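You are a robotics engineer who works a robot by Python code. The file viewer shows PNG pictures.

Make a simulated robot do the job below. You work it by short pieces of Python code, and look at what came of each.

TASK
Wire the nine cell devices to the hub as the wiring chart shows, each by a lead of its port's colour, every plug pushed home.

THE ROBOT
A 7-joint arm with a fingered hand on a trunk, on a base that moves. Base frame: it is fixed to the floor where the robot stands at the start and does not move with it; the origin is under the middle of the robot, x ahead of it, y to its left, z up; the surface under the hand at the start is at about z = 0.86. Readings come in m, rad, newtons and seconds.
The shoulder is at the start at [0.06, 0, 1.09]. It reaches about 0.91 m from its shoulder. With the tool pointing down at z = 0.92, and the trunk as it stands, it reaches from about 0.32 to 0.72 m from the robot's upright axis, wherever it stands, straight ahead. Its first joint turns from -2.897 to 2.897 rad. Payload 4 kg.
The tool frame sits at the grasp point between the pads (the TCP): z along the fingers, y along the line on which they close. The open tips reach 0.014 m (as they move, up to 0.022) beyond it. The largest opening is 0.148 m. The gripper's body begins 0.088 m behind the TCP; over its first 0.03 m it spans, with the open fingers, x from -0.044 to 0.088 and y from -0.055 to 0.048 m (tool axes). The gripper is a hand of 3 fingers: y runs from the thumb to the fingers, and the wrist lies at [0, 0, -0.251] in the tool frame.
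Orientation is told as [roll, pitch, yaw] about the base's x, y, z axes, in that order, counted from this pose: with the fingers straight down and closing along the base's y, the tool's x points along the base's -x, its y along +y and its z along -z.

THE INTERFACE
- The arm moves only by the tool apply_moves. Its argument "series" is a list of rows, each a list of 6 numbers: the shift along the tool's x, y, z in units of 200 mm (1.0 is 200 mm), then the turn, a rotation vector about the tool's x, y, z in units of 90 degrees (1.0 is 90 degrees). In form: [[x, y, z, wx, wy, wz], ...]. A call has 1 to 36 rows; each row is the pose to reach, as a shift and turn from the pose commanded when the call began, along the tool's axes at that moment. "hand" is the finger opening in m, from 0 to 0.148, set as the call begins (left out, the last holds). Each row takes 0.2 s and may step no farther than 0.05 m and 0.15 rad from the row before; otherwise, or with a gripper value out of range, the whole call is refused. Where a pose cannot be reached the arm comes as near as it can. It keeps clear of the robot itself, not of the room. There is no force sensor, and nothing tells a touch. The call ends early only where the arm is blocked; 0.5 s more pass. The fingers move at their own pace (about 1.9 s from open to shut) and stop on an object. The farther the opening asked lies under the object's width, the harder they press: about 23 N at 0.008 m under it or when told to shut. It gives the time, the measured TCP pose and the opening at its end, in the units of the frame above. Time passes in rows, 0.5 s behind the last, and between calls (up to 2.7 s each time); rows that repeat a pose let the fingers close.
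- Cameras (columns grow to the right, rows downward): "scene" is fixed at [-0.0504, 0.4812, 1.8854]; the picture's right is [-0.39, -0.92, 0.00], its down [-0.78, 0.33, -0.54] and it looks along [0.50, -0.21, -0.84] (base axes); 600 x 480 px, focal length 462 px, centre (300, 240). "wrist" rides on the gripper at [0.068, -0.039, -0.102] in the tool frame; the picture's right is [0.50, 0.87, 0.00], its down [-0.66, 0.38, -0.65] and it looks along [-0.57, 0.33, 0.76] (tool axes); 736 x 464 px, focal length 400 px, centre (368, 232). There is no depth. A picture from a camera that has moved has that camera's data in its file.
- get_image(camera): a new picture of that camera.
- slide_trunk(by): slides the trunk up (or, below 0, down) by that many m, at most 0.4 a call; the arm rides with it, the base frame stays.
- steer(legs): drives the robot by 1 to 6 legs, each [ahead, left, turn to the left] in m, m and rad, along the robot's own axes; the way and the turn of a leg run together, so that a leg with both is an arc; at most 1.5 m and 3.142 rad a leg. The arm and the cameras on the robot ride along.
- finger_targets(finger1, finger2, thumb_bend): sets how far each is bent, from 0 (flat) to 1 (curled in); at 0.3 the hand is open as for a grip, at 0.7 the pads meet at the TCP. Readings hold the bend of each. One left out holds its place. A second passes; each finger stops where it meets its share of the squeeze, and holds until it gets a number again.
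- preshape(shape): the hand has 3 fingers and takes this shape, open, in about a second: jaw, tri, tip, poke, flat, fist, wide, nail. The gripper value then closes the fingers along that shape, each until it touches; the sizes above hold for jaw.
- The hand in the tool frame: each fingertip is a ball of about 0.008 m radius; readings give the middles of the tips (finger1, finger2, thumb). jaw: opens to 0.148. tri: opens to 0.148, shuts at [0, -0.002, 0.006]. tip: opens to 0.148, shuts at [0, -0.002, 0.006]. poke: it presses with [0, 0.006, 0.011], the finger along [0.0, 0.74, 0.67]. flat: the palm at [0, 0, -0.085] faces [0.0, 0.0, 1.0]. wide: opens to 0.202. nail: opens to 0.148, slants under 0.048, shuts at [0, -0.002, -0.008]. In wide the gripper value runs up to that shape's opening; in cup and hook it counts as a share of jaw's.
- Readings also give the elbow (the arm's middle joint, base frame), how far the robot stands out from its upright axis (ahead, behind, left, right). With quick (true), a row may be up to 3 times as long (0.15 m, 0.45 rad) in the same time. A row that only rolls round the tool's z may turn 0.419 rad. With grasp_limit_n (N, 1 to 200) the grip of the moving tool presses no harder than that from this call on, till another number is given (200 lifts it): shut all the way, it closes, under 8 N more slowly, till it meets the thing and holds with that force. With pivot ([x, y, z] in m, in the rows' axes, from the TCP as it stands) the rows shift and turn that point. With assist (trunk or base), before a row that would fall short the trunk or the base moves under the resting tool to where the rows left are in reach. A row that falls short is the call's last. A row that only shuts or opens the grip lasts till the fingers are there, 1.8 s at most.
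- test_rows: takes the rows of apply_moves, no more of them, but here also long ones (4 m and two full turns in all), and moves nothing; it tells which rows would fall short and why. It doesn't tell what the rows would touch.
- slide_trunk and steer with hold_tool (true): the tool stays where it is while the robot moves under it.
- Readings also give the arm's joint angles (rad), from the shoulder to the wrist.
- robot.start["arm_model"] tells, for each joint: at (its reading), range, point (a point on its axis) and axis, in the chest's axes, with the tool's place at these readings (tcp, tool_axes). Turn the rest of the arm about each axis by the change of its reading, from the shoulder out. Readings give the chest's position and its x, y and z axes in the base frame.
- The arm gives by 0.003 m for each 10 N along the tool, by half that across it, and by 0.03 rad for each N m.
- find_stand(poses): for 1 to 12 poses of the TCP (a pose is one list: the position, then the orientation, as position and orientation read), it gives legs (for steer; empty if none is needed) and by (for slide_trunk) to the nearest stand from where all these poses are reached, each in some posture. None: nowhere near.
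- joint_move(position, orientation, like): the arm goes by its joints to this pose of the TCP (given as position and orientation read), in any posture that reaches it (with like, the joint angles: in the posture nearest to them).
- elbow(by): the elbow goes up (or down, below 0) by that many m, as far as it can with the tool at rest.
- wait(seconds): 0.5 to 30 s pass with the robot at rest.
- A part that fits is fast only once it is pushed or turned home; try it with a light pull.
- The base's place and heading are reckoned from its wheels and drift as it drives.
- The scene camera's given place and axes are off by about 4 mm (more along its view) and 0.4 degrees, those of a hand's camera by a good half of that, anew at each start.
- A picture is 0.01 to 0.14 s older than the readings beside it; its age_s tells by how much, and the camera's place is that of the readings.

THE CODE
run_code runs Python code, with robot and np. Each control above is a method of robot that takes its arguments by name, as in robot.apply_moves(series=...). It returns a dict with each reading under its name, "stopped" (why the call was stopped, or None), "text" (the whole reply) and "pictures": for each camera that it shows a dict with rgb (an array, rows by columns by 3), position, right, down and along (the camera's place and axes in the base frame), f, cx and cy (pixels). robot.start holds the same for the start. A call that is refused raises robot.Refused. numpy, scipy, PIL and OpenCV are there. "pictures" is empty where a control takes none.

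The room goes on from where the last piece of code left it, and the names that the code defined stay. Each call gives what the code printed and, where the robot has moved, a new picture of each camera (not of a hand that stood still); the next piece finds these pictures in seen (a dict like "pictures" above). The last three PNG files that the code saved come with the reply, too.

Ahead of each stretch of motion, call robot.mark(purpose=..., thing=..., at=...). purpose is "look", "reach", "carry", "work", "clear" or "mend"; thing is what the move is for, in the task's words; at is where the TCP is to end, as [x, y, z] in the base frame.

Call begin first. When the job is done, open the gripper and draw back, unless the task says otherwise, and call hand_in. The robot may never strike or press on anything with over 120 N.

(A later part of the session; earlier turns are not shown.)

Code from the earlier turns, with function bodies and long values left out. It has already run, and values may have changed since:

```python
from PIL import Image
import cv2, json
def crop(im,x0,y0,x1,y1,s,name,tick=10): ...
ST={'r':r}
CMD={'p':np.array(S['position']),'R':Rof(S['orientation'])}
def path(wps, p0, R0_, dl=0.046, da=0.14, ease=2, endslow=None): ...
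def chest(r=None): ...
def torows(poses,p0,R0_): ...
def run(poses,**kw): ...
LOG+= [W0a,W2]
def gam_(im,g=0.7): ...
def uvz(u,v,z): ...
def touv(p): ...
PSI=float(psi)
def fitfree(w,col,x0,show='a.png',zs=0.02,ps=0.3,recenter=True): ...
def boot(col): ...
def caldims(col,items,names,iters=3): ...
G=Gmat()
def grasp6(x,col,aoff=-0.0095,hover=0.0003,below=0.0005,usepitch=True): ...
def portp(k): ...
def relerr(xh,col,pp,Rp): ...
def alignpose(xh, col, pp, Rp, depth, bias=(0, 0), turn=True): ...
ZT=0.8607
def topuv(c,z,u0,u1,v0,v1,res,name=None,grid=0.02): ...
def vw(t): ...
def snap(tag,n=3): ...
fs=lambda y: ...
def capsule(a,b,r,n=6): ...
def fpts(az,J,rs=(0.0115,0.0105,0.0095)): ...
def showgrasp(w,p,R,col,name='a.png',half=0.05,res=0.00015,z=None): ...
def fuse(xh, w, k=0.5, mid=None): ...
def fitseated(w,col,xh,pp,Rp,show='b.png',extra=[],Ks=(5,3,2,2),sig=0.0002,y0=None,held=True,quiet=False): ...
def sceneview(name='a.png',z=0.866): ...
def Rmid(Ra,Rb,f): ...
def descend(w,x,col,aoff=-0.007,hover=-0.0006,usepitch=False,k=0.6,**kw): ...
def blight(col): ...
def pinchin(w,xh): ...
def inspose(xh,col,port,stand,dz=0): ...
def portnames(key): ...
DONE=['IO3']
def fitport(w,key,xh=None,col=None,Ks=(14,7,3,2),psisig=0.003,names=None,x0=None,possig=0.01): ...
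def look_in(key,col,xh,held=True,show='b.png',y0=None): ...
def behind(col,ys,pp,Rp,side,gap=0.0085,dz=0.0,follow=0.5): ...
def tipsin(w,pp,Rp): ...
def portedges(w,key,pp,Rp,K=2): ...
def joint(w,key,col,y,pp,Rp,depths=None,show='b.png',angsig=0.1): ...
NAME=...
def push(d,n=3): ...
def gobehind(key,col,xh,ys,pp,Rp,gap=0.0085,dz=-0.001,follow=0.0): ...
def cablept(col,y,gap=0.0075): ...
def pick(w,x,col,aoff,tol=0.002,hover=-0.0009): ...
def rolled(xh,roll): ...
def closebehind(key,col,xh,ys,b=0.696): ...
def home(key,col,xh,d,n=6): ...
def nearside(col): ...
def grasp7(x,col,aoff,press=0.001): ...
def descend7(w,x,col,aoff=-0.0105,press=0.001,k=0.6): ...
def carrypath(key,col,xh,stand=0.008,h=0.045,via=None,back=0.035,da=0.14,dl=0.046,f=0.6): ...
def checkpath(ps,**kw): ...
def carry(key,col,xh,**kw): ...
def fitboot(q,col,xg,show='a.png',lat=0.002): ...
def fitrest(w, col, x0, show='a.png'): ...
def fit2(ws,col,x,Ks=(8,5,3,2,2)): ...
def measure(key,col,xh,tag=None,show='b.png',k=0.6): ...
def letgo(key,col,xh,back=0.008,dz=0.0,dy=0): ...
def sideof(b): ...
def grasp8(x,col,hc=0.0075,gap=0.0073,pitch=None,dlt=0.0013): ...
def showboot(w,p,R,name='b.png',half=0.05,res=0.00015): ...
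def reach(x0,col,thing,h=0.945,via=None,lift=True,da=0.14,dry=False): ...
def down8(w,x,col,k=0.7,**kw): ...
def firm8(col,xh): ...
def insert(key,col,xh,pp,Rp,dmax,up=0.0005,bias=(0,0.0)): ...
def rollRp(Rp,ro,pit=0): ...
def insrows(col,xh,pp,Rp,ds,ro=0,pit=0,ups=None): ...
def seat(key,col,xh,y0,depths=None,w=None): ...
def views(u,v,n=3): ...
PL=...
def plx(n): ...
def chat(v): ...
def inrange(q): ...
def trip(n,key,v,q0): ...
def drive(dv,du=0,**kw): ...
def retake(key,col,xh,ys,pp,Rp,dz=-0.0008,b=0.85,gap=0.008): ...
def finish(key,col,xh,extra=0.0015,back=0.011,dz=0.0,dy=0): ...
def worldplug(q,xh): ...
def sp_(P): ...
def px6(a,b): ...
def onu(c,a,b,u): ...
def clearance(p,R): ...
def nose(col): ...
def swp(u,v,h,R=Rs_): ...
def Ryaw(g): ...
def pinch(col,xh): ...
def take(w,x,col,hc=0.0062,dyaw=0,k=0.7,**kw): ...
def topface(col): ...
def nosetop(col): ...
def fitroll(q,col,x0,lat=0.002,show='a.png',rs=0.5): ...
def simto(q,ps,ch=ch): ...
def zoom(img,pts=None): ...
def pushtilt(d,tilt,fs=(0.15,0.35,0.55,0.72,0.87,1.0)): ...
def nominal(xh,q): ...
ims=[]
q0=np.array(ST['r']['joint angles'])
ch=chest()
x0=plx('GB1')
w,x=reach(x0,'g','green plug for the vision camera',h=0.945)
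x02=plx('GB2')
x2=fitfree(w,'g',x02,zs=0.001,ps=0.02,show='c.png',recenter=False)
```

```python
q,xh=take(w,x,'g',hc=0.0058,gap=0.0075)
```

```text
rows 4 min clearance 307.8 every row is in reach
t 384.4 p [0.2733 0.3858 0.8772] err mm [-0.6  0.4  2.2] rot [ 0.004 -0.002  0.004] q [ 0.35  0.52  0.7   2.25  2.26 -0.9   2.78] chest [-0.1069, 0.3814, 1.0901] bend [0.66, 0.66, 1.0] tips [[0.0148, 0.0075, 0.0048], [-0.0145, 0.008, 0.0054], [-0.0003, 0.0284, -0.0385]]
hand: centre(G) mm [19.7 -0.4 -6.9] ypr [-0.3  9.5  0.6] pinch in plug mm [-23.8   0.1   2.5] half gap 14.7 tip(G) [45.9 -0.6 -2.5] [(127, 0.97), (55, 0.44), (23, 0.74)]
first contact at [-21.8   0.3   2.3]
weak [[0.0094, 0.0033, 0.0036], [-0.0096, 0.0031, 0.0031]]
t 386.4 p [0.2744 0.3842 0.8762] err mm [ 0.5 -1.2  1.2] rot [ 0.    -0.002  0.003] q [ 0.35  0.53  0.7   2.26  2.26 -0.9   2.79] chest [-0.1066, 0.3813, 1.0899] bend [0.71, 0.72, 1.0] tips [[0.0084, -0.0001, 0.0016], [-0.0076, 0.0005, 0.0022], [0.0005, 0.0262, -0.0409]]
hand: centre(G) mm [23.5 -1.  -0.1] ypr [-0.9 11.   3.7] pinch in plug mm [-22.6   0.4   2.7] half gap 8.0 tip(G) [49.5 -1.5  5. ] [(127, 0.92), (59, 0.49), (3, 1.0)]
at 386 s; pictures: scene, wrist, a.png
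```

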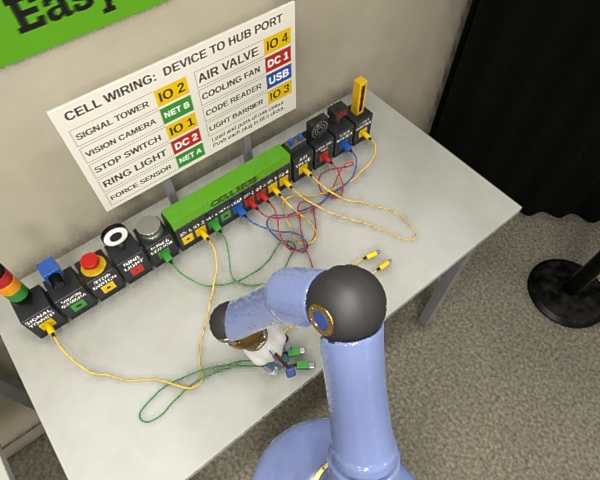

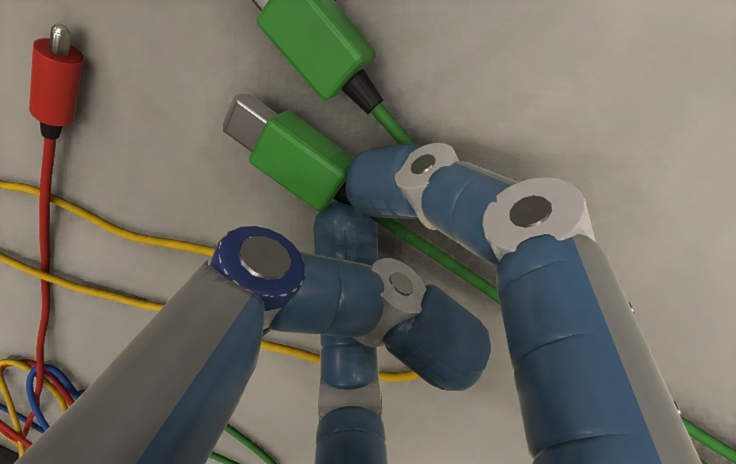

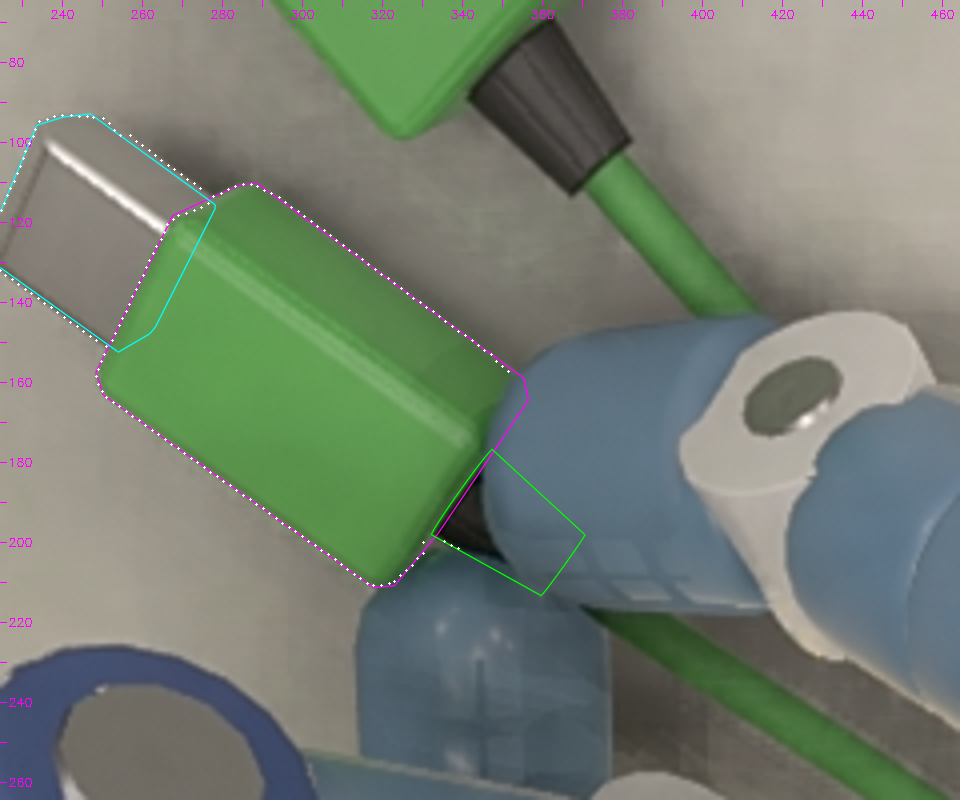

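```python
xn=nominal(xh,q);xn[4]-=0.02;xn[5]=0.04
w,xh,pp,Rp=carry('VC','g',xn,stand=0.009,back=0.025,via=[(uvz(0.47,0.32,0.93),0.35),(uvz(0.59,0.42,0.935),0.7),(uvz(0.64,0.54,0.93),0.92)])
sc=sceneview('c.png')
```

```text
rows 19 min clearance 38.1 every row is in reach
t 390.5 p [0.5025 0.7647 0.9051] err mm [ 0.8  0.2 -1.4] rot [-0.002  0.003 -0.005] q [-0.22  1.15  0.98  1.1   1.95 -1.12  0.92] chest [-0.1065, 0.3813, 1.0899] bend [0.71, 0.72, 1.0] tips [[0.0084, -0.0001, 0.0016], [-0.0076, 0.0005, 0.0022], [0.0005, 0.0262, -0.0409]]
hand: centre(G) mm [23.5 -0.9 -0.5] ypr [-2.1 12.8  4.4] pinch in plug mm [-22.4   0.    3.8] half gap 8.0 tip(G) [49.3 -1.9  5.4] [(128, 0.98), (60, 0.47), (3, 1.0)]
port VC shift uvz mm [-0.9 -1.2 -0.6] rot [-0.      0.      0.0001] {'VC': (100, 1.0)}
tip from socket (in, left, up) mm [-9.2  -1.67  0.88] ypr [-1.2  1.1  1.8]
at 391 s; pictures: scene, wrist, b.png, c.png
```

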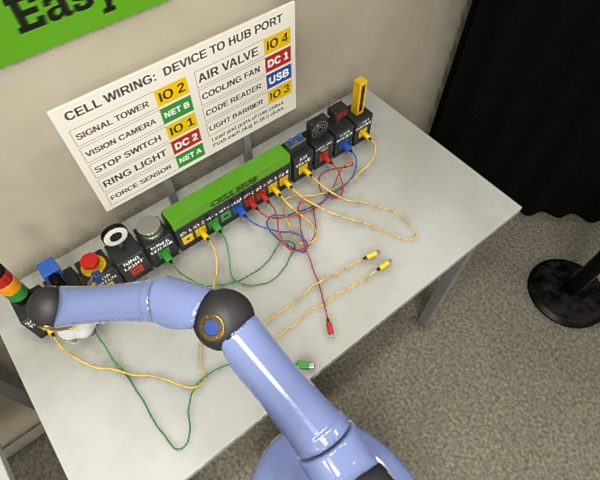

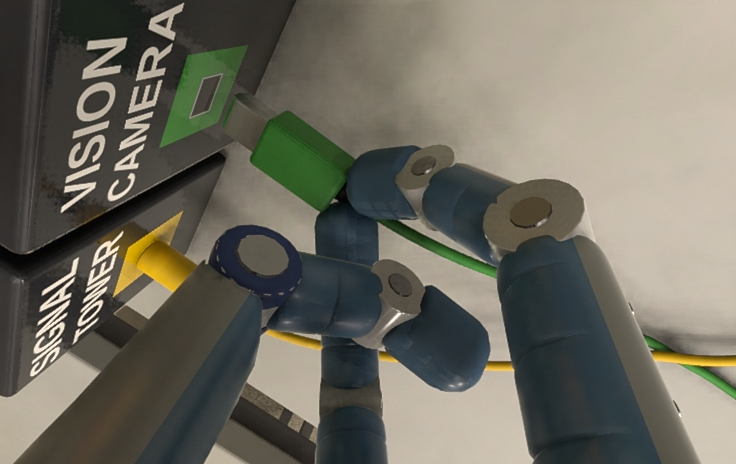

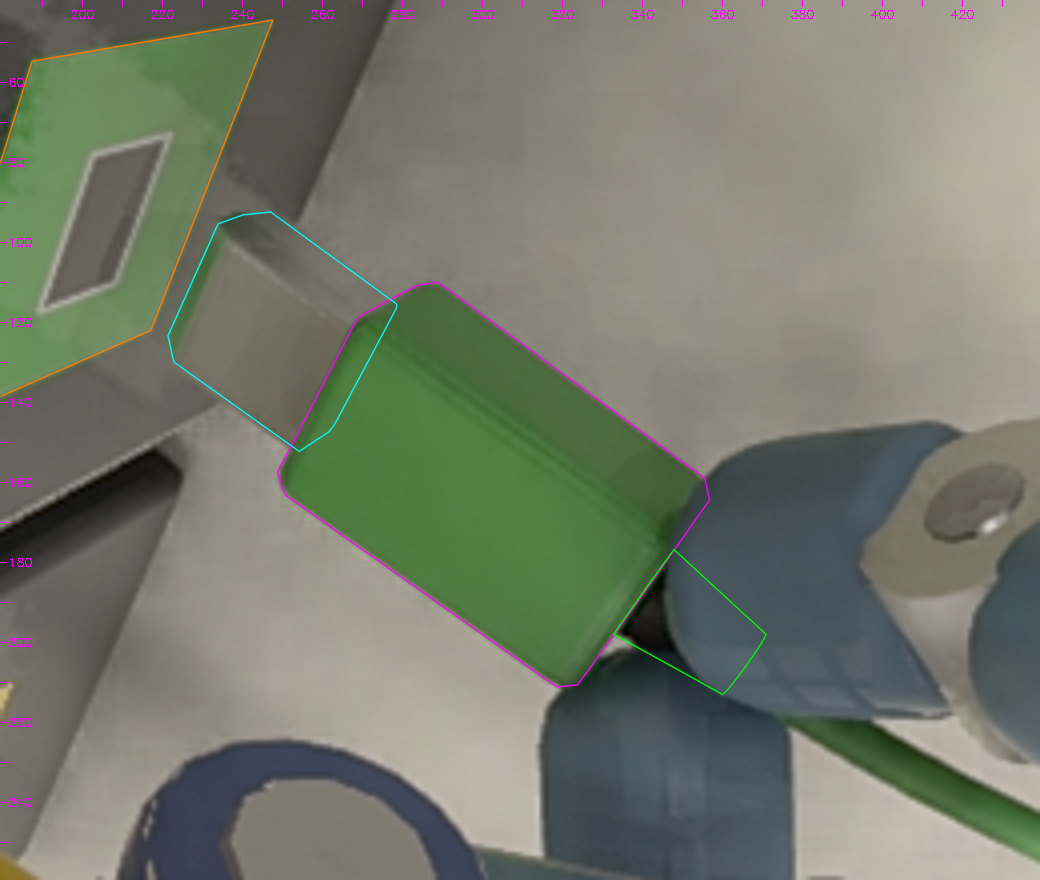

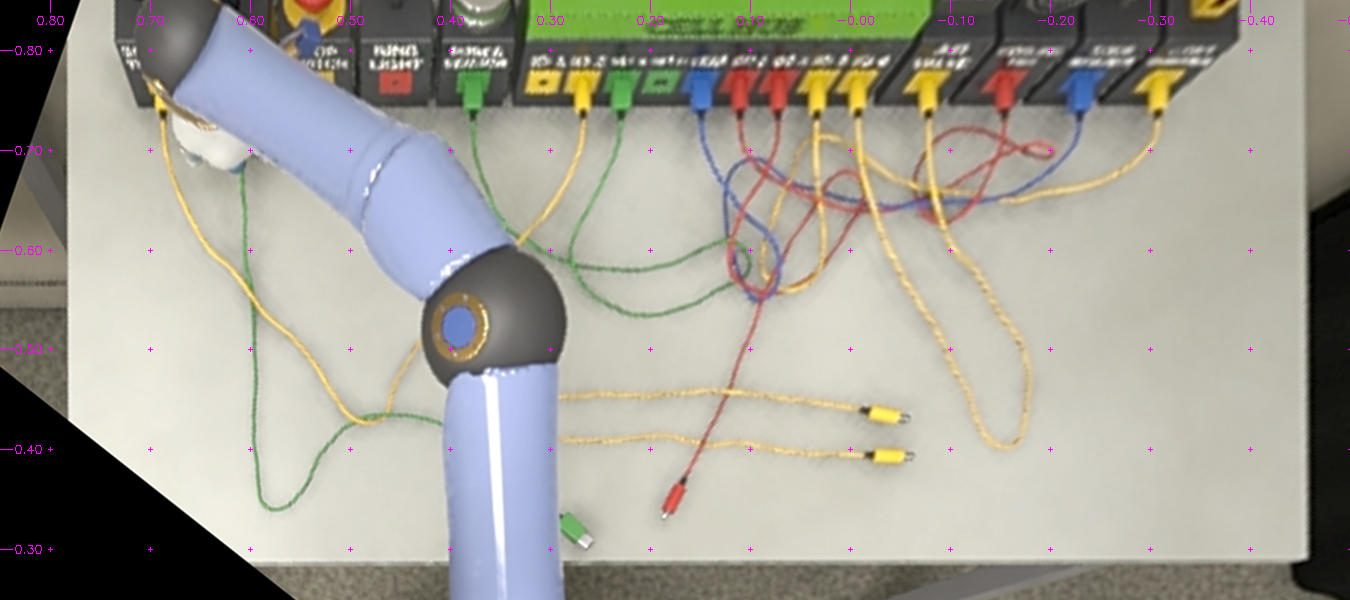

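```python
xh[5]=np.radians(3.5)
insert('VC','g',xh,pp,Rp,0.0135,up=0.0007)
w,ys,pp,Rp=seat('VC','g',xh,[(0.007,0.0),(0.010,0.03),(0.0127,0)]);print('cable',(cablept('g',ys)*1e3).round(1))
```

```text
clearance {'f1': 33.1, 'f2': 34.3, 'th': 14.4, 'cam': 39.6, 'palm': 15.7}
rows 6 min clearance 14.4 every row is in reach
t 392.2 p [0.5202 0.7715 0.909 ] err mm [-3.2  0.2  1.6] rot [-0.003  0.005  0.001] q [-0.29  1.22  0.98  0.9   1.97 -1.2   0.78] chest [-0.1072, 0.3812, 1.0899] bend [0.71, 0.71, 1.0] tips [[0.0088, 0.004, 0.0033], [-0.0079, 0.0032, 0.0034], [0.0005, 0.0262, -0.0409]]
port VC shift uvz mm [-2.   0.4  1.6] rot [-0.      0.0001 -0.    ] {'VC': (83, 0.9)}
seated: depth mm 6.9 of 12.7 off [0.1 0. ] ypr [-3.1 -0.5  0.5] pinch in plug [-21.9  -0.8   3.8] [(124, 0.93), (39, 0.64), (3, 0.0)]
joint: depth 6.96 off [0.16 0.09] ypr [-2.9  0.3  1.5] port shift [-0.1  0.   0.3] cost 30.6 [124, 39, 3] {'VC': 112}
tips [[-41.5, -6.8, 4.2], [-41.4, 9.9, 3.5]]
cable [-40.8   2.2  -0.1]
at 392 s; pictures: scene, wrist, b.png
```

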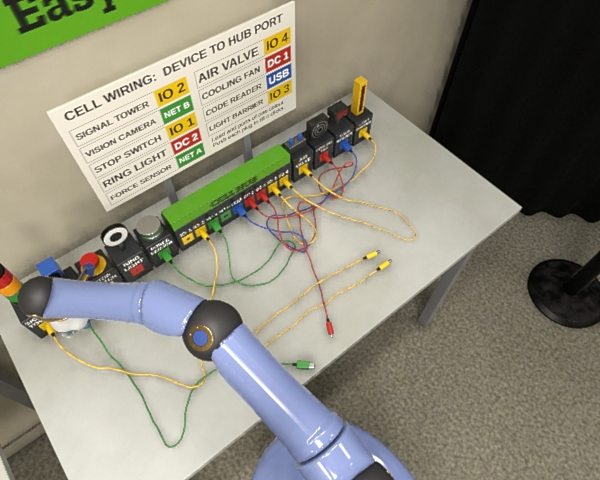

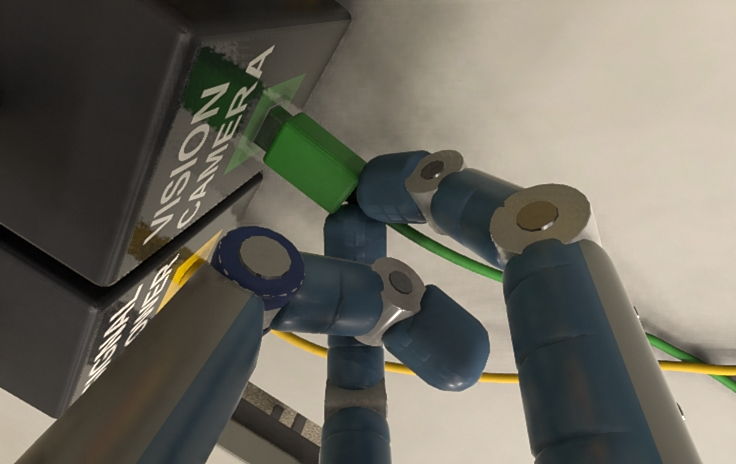

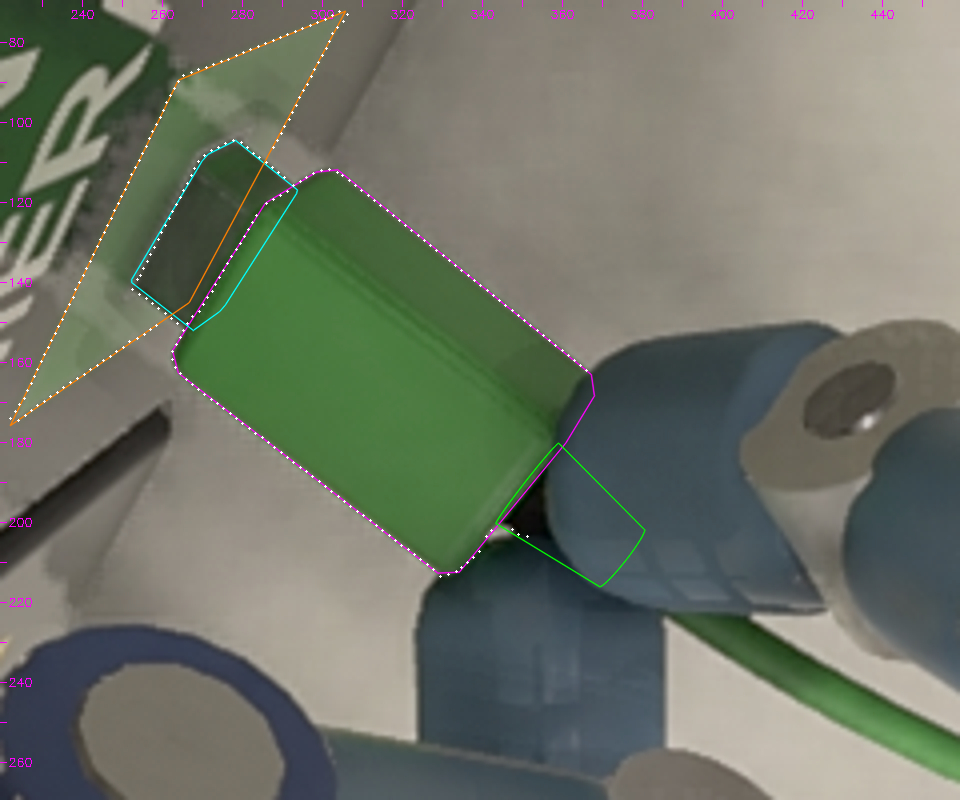

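```python
ps=pushtilt([0.0108,-0.0015,0.0015],np.radians(3),fs=(0.2,0.45,0.68,0.87,1));print(clearance(*ps[-1]))
if checkpath(ps):
    robot.mark(purpose='work',thing='plug into '+NAME['VC'],at=list(map(float,ps[-1][0])))
    run(ps);w,ys,pp,Rp=seat('VC','g',xh,[(0.009,0.0),(0.0125,0.0)]);print('cable',(cablept('g',ys)*1e3).round(1))
```

```text
{'f1': 22.1, 'f2': 23.2, 'th': 6.2, 'cam': 38.7, 'palm': 10.3}
rows 5 min clearance 6.2 every row is in reach
t 393.6 p [0.5288 0.7723 0.9098] err mm [-5.2 -0.3  0.7] rot [-0.005  0.004  0.003] q [-0.28  1.21  0.97  0.92  1.94 -1.15  0.8 ] chest [-0.1072, 0.3806, 1.0893] bend [0.7, 0.7, 1.0] tips [[0.0077, 0.0085, 0.0032], [-0.0078, 0.0069, 0.0027], [0.0, 0.0276, -0.0425]]
port VC shift uvz mm [-2.6  0.2  1.7] rot [-0.      0.0001 -0.0002] {'VC': (67, 0.97)}
seated: depth mm 12.5 of 12.7 off [0. 0.] ypr [-0.4 -0.3  0.5] pinch in plug [-22.5   0.3   4.7] [(92, 0.98), 0, (3, 0.67)]
joint: depth 12.63 off [0.03 0.02] ypr [-0.5  0.4  1.8] port shift [-0.1 -0.2  0.5] cost 8.4 [92, 0, 3] {'VC': 95}
tips [[-36.7, -7.1, 4.4], [-36.0, 8.5, 4.5]]
cable [-35.2   0.4  -0.2]
at 394 s; pictures: scene, wrist, b.png
```

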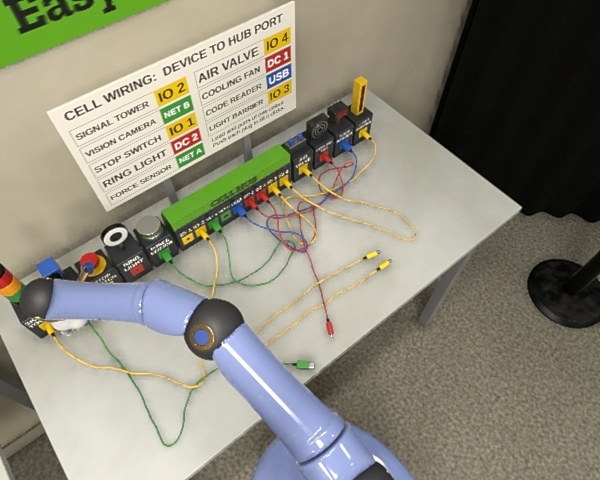

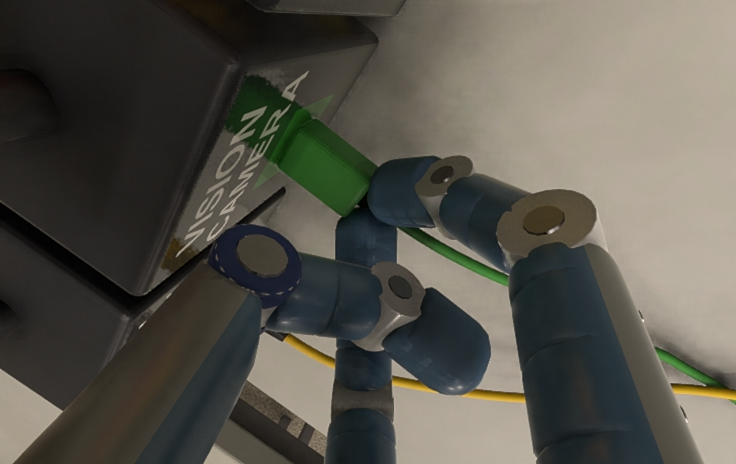

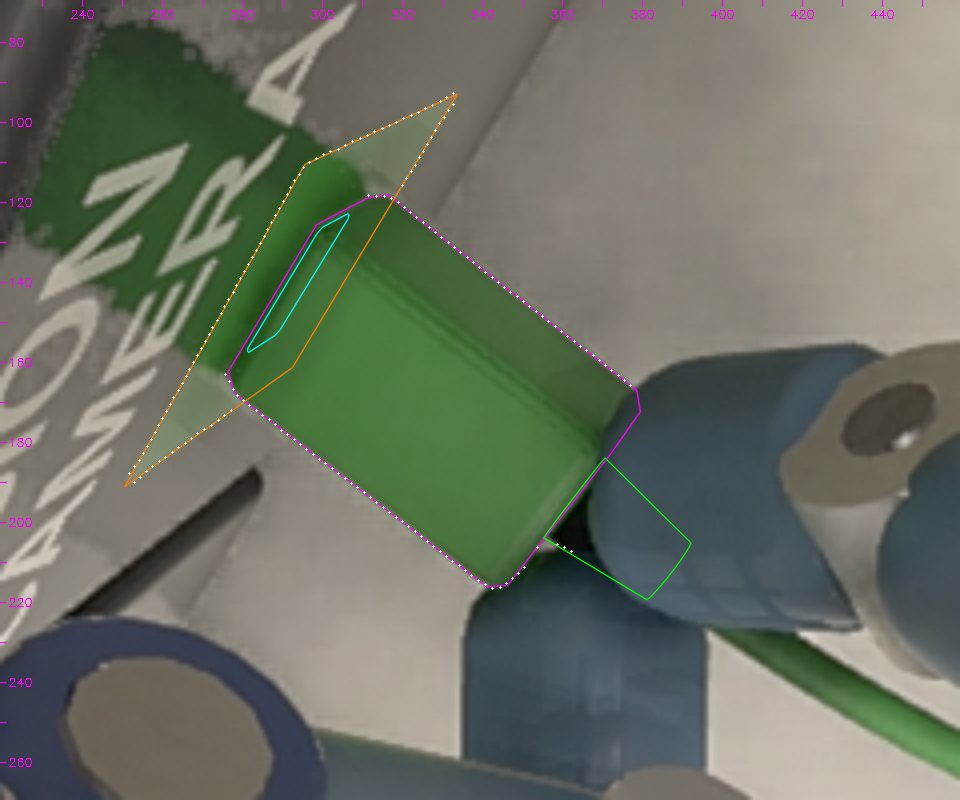

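```python
w,ys,pp,Rp=finish('VC','g',xh,extra=0,back=0.011,dz=-0.0015)
DONE.append('VC')
sc=sceneview('c.png');topuv(sc,0.867,0.28,0.40,0.22,0.40,0.0002,'a.png',0.02);0
```

```text
t 394.5 p [0.5242 0.7697 0.9094] err mm [ 0.8 -0.   1.9] rot [-0.003 -0.002 -0.   ] q [-0.26  1.18  0.96  1.    1.93 -1.12  0.85] chest [-0.1075, 0.3809, 1.0891] bend [0.72, 0.72, 1.0] tips [[0.0056, 0.001, 0.0017], [-0.0068, 0.0006, 0.002], [0.0, 0.0276, -0.0425]]
t 395.5 p [0.5244 0.7692 0.909 ] err mm [ 1.  -0.5  1.5] rot [-0.003 -0.002 -0.   ] q [-0.26  1.18  0.96  1.    1.93 -1.12  0.85] chest [-0.1075, 0.3807, 1.089] bend [0.65, 0.65, 1.0] tips [[0.0163, 0.0081, 0.0061], [-0.0163, 0.0088, 0.0058], [-0.0001, 0.0268, -0.0414]]
port VC shift uvz mm [-0.7 -0.9  0.8] rot [-0.  0. -0.] {'VC': (71, 0.96)}
seated: depth mm 12.6 of 12.7 off [0. 0.] ypr [0.8 0.2 0. ] pinch in plug [-28.1  -1.2   0.4] [(104, 0.98), 0, (37, 0.76)]
joint: depth 12.62 off [0.02 0.01] ypr [0.6 0.6 0.2] port shift [-0.  -0.1  0.2] cost 12.7 [104, 0, 37] {'VC': 101}
tips [[-41.0, -17.9, 1.0], [-43.0, 14.6, -0.8]]
at 395 s; pictures: scene, wrist, b.png, c.png, a.png
```

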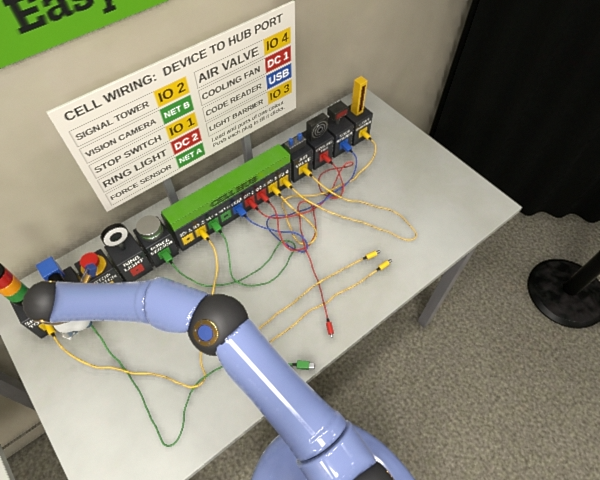

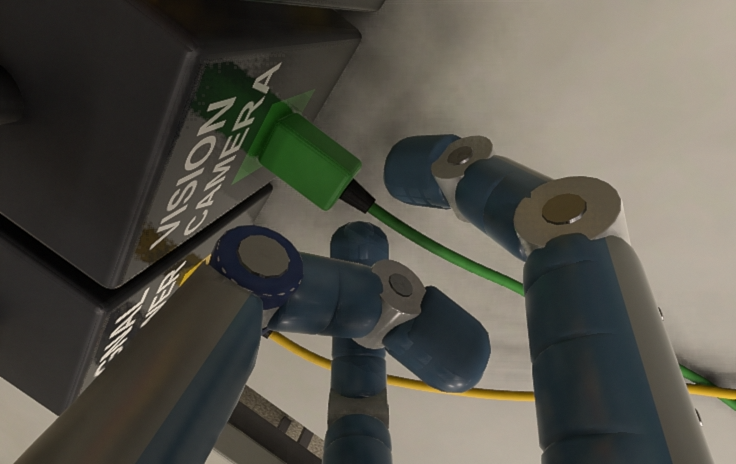

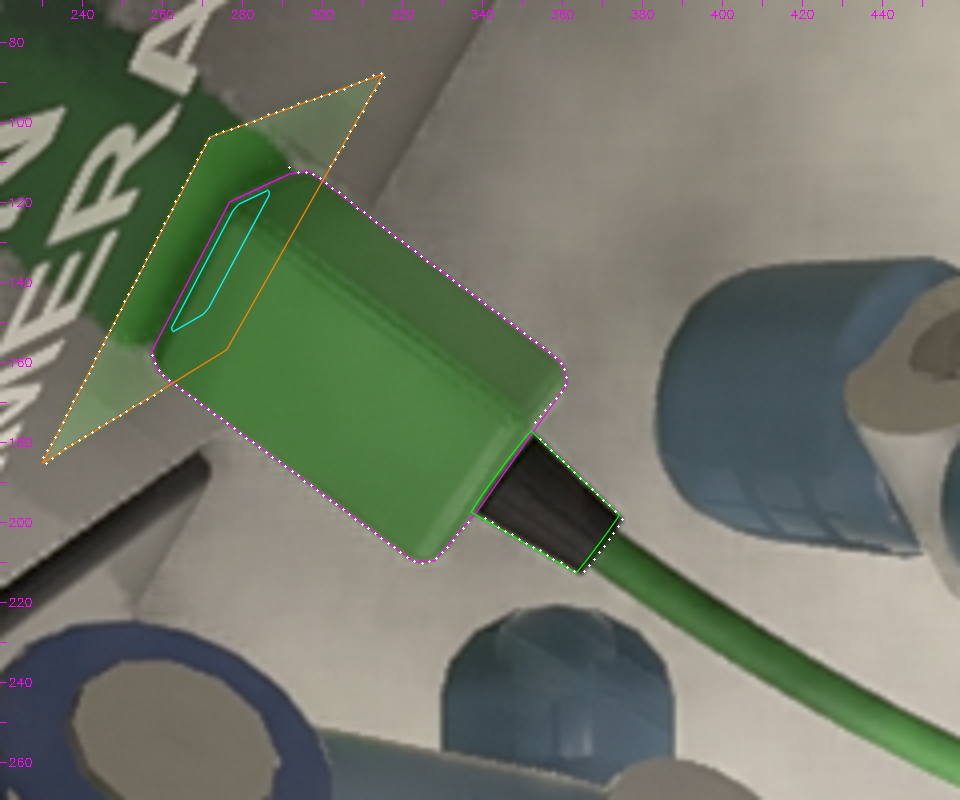

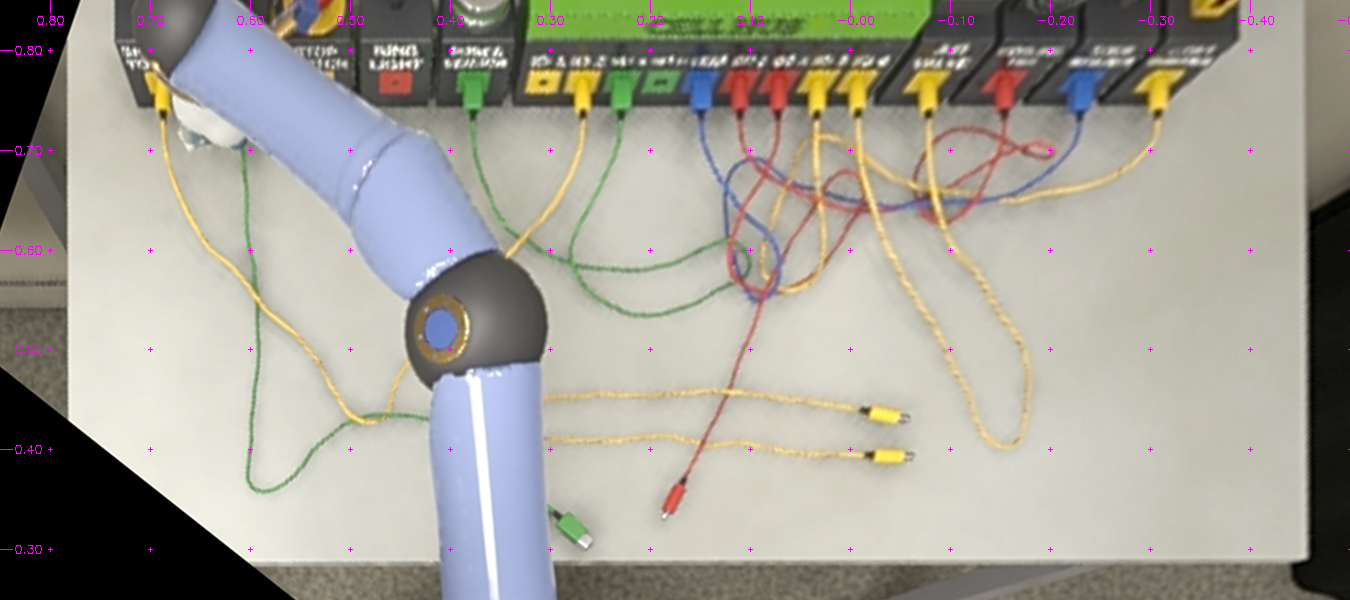

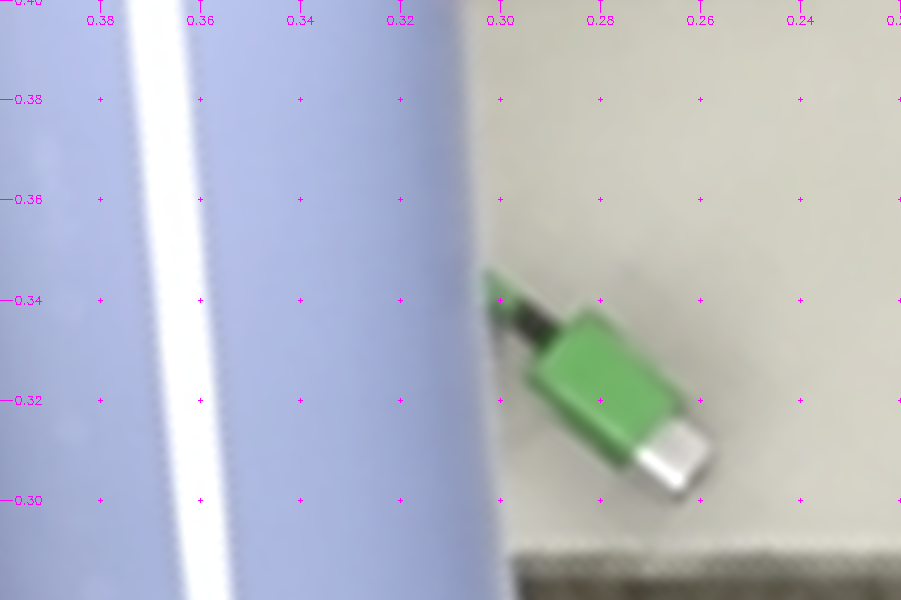

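```python
x0=np.r_[uvz(0.3205,0.2805,ZT+0.0065),PSI+np.radians(-132),0,0]
_,ps=reach(x0,'g','green plug for hub port NET B',h=0.945,dry=True)
p,R=grasp8(x0,'g',hc=0.005);Q,em=simto(np.array(ST['r']['joint angles']),ps+[(p,R)],chest());print(Q[-3:].round(2),em)
print(robot.test_rows(series=torows(ps+[(p,R)],CMD['p'],CMD['R']))['text'])
```

```text
rows 20 min clearance 23.6 every row is in reach
[[ 0.35  0.43  0.7   2.23  2.48 -0.97  2.83]
 [ 0.36  0.42  0.68  2.24  2.49 -0.96  2.84]
 [ 0.35  0.48  0.63  2.29  2.4  -0.87  2.91]] 2.0626613372847063e-05
every row is in reach
fingertips at the last pose, as now bent (base frame): [[0.232, 0.383, 0.866], [0.261, 0.369, 0.866], [0.261, 0.406, 0.903]]
at 395 s; pictures: scene, wrist
```

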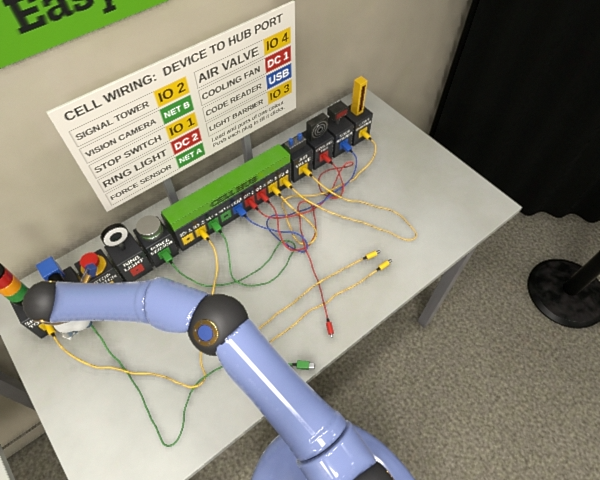

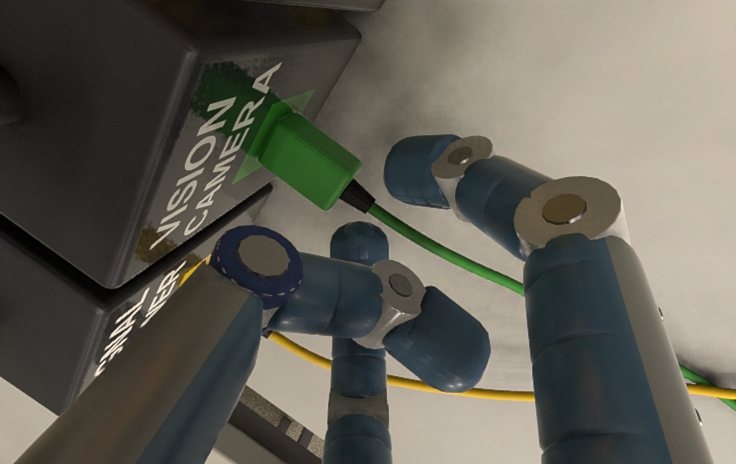

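```python
w,x=reach(x0,'g','green plug for hub port NET B',h=0.945);print(touv(x[:3]),np.degrees(x[3]-PSI))
```

```text
rows 20 min clearance 23.6 every row is in reach
t 399.9 p [0.2513 0.385  0.9051] err mm [0.5 0.2 0.2] rot [ 0.002 -0.002 -0.005] q [ 0.38  0.43  0.7   2.25  2.48 -0.96  2.86] chest [-0.1076, 0.3806, 1.089] bend [0.65, 0.65, 1.0] tips [[0.0146, 0.008, 0.0064], [-0.0156, 0.009, 0.005], [-0.0005, 0.0291, -0.0379]]
plug g [0.2348 0.355  0.8674] above rest mm 0.3 yaw -2.058 pitch,roll deg [0.1 0.1] [(112, 0.96), (45, 0.87), (30, 0.87)]
[0.3198 0.2809 0.8674] -133.11114282654694
at 400 s; pictures: scene, wrist, a.png, b.png
```

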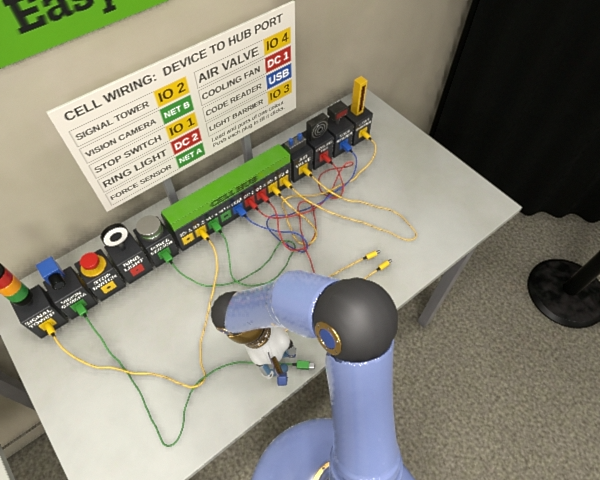

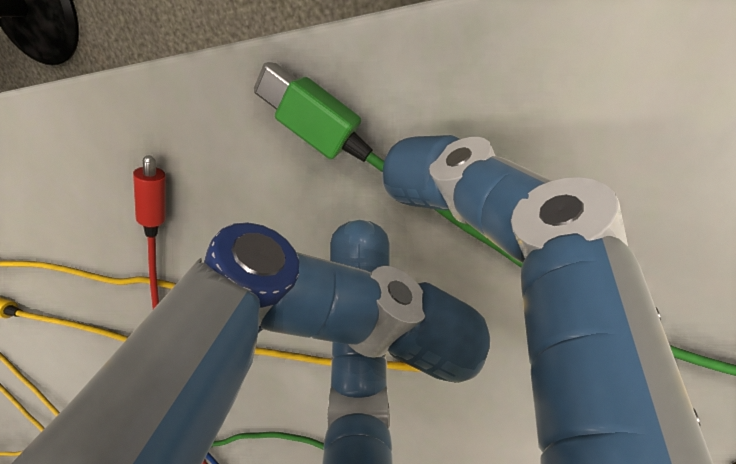

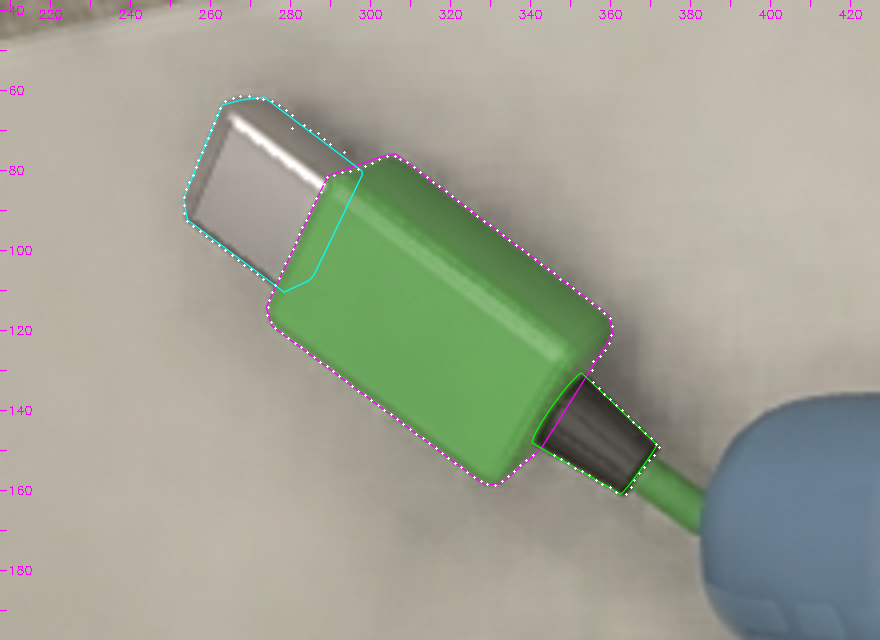

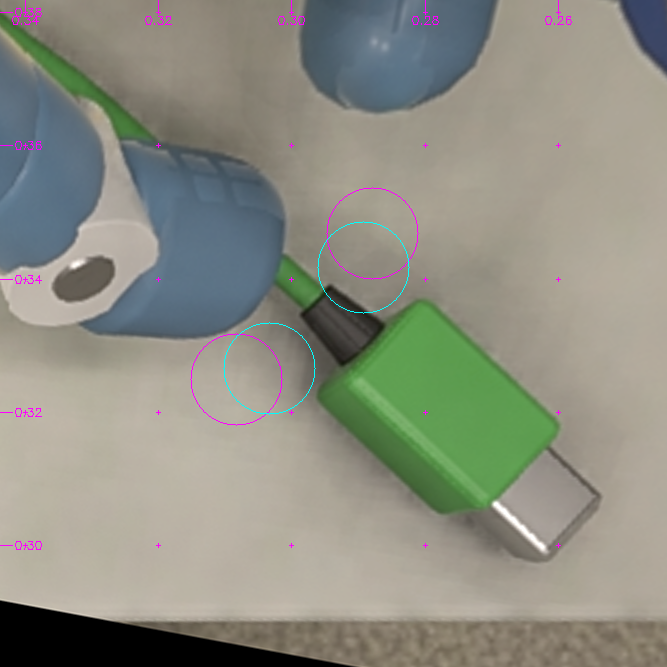

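```python
q,xh=take(w,x,'g',hc=0.0060,gap=0.0075)
```

```text
rows 4 min clearance 324.8 every row is in reach
t 401.1 p [0.2434 0.3709 0.877 ] err mm [-0.8  0.8  2.4] rot [0.004 0.    0.002] q [ 0.37  0.48  0.64  2.28  2.4  -0.88  2.91] chest [-0.1077, 0.3808, 1.0892] bend [0.66, 0.66, 1.0] tips [[0.0148, 0.0074, 0.0055], [-0.0143, 0.007, 0.005], [-0.0005, 0.0291, -0.0379]]
hand: centre(G) mm [20.2 -0.1 -6.5] ypr [-0.2  9.3  1.5] pinch in plug mm [-23.8  -0.1   2.2] half gap 14.6 tip(G) [46.4 -0.2 -2.2] [(131, 0.96), (55, 0.51), (26, 0.73)]
first contact at [-22.3   0.1   1.9]
weak [[0.0101, 0.0039, 0.003], [-0.0074, 0.0028, 0.0038]]
t 403.1 p [0.2438 0.3699 0.8752] err mm [-0.4 -0.2  0.6] rot [ 0.004  0.    -0.   ] q [ 0.36  0.49  0.64  2.29  2.4  -0.88  2.92] chest [-0.1075, 0.3807, 1.089] bend [0.71, 0.72, 1.0] tips [[0.0085, -0.0001, 0.0021], [-0.0073, 0.0004, 0.0013], [0.0001, 0.0283, -0.0405]]
hand: centre(G) mm [24.1 -1.2 -1. ] ypr [-2.1 10.7 14. ] pinch in plug mm [-23.    0.7   3.8] half gap 7.9 tip(G) [50.1 -2.2  3.9] [(128, 0.98), (59, 0.66), (3, 1.0)]
at 403 s; pictures: scene, wrist, a.png
```

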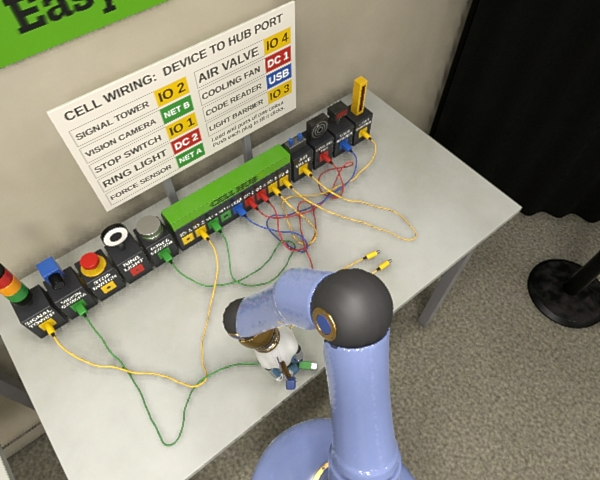

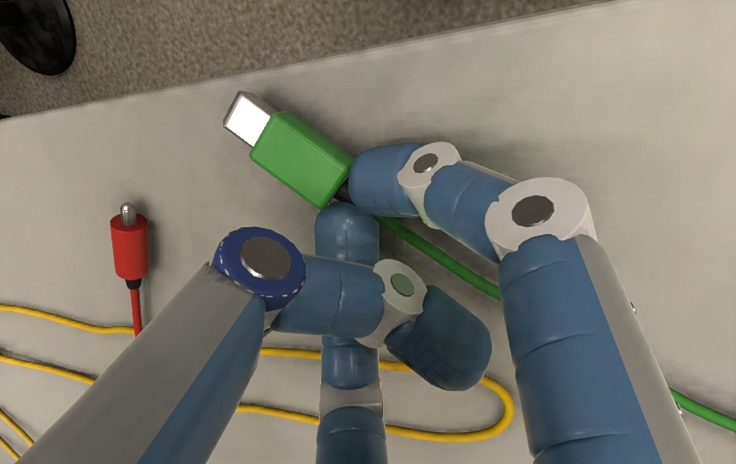

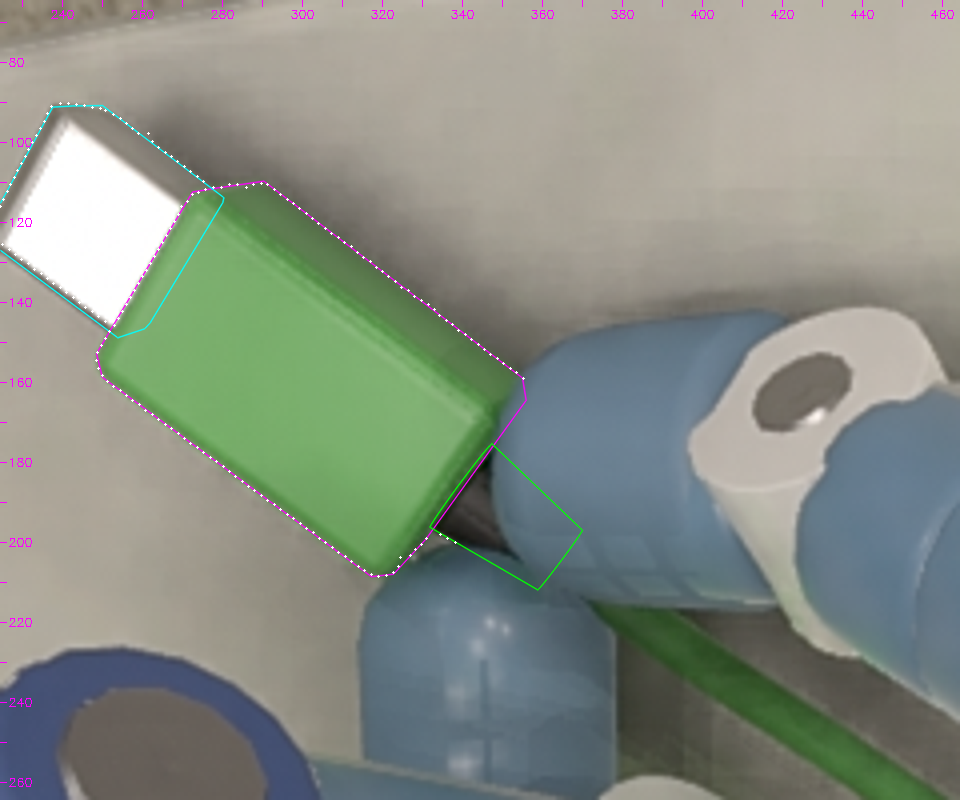

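```python
xn=fuse(xh,q,0.6);xn[:3]+=G@np.array([0.0004,0,-0.001])
w,xh,pp,Rp=carry('NB','g',xn,stand=0.009,back=0.03,via=[(uvz(0.42,0.275,0.955),0.33),(uvz(0.55,0.23,0.955),0.75)],dl=0.04)
sc=sceneview('c.png')
```

```text
rows 20 min clearance 39.0 every row is in reach
t 407.6 p [0.6077 0.3713 0.9056] err mm [-0.2 -1.2 -1. ] rot [-0.003  0.002 -0.007] q [ 0.48  1.04  0.92  1.34  1.93 -0.93  0.38] chest [-0.1075, 0.3807, 1.0887] bend [0.71, 0.72, 1.0] tips [[0.0088, 0.0007, 0.0031], [-0.007, -0.0009, 0.0011], [0.0001, 0.0283, -0.0405]]
hand: centre(G) mm [24.4 -2.2 -2.2] ypr [-3.9  7.9 15.8] pinch in plug mm [-23.    0.7   3.6] half gap 7.9 tip(G) [50.6 -4.   1.5] [(125, 0.97), (57, 0.86), (4, 1.0)]
port NB shift uvz mm [-0.7  0.7 -0.5] rot [-0.0001  0.0003 -0.0004] {'NB': (100, 1.0), 'IO1': (79, 1.0)}
tip from socket (in, left, up) mm [-10.78  -2.34  -1.77] ypr [-2.7 -2.4  1.3]
at 408 s; pictures: scene, wrist, b.png, c.png
```

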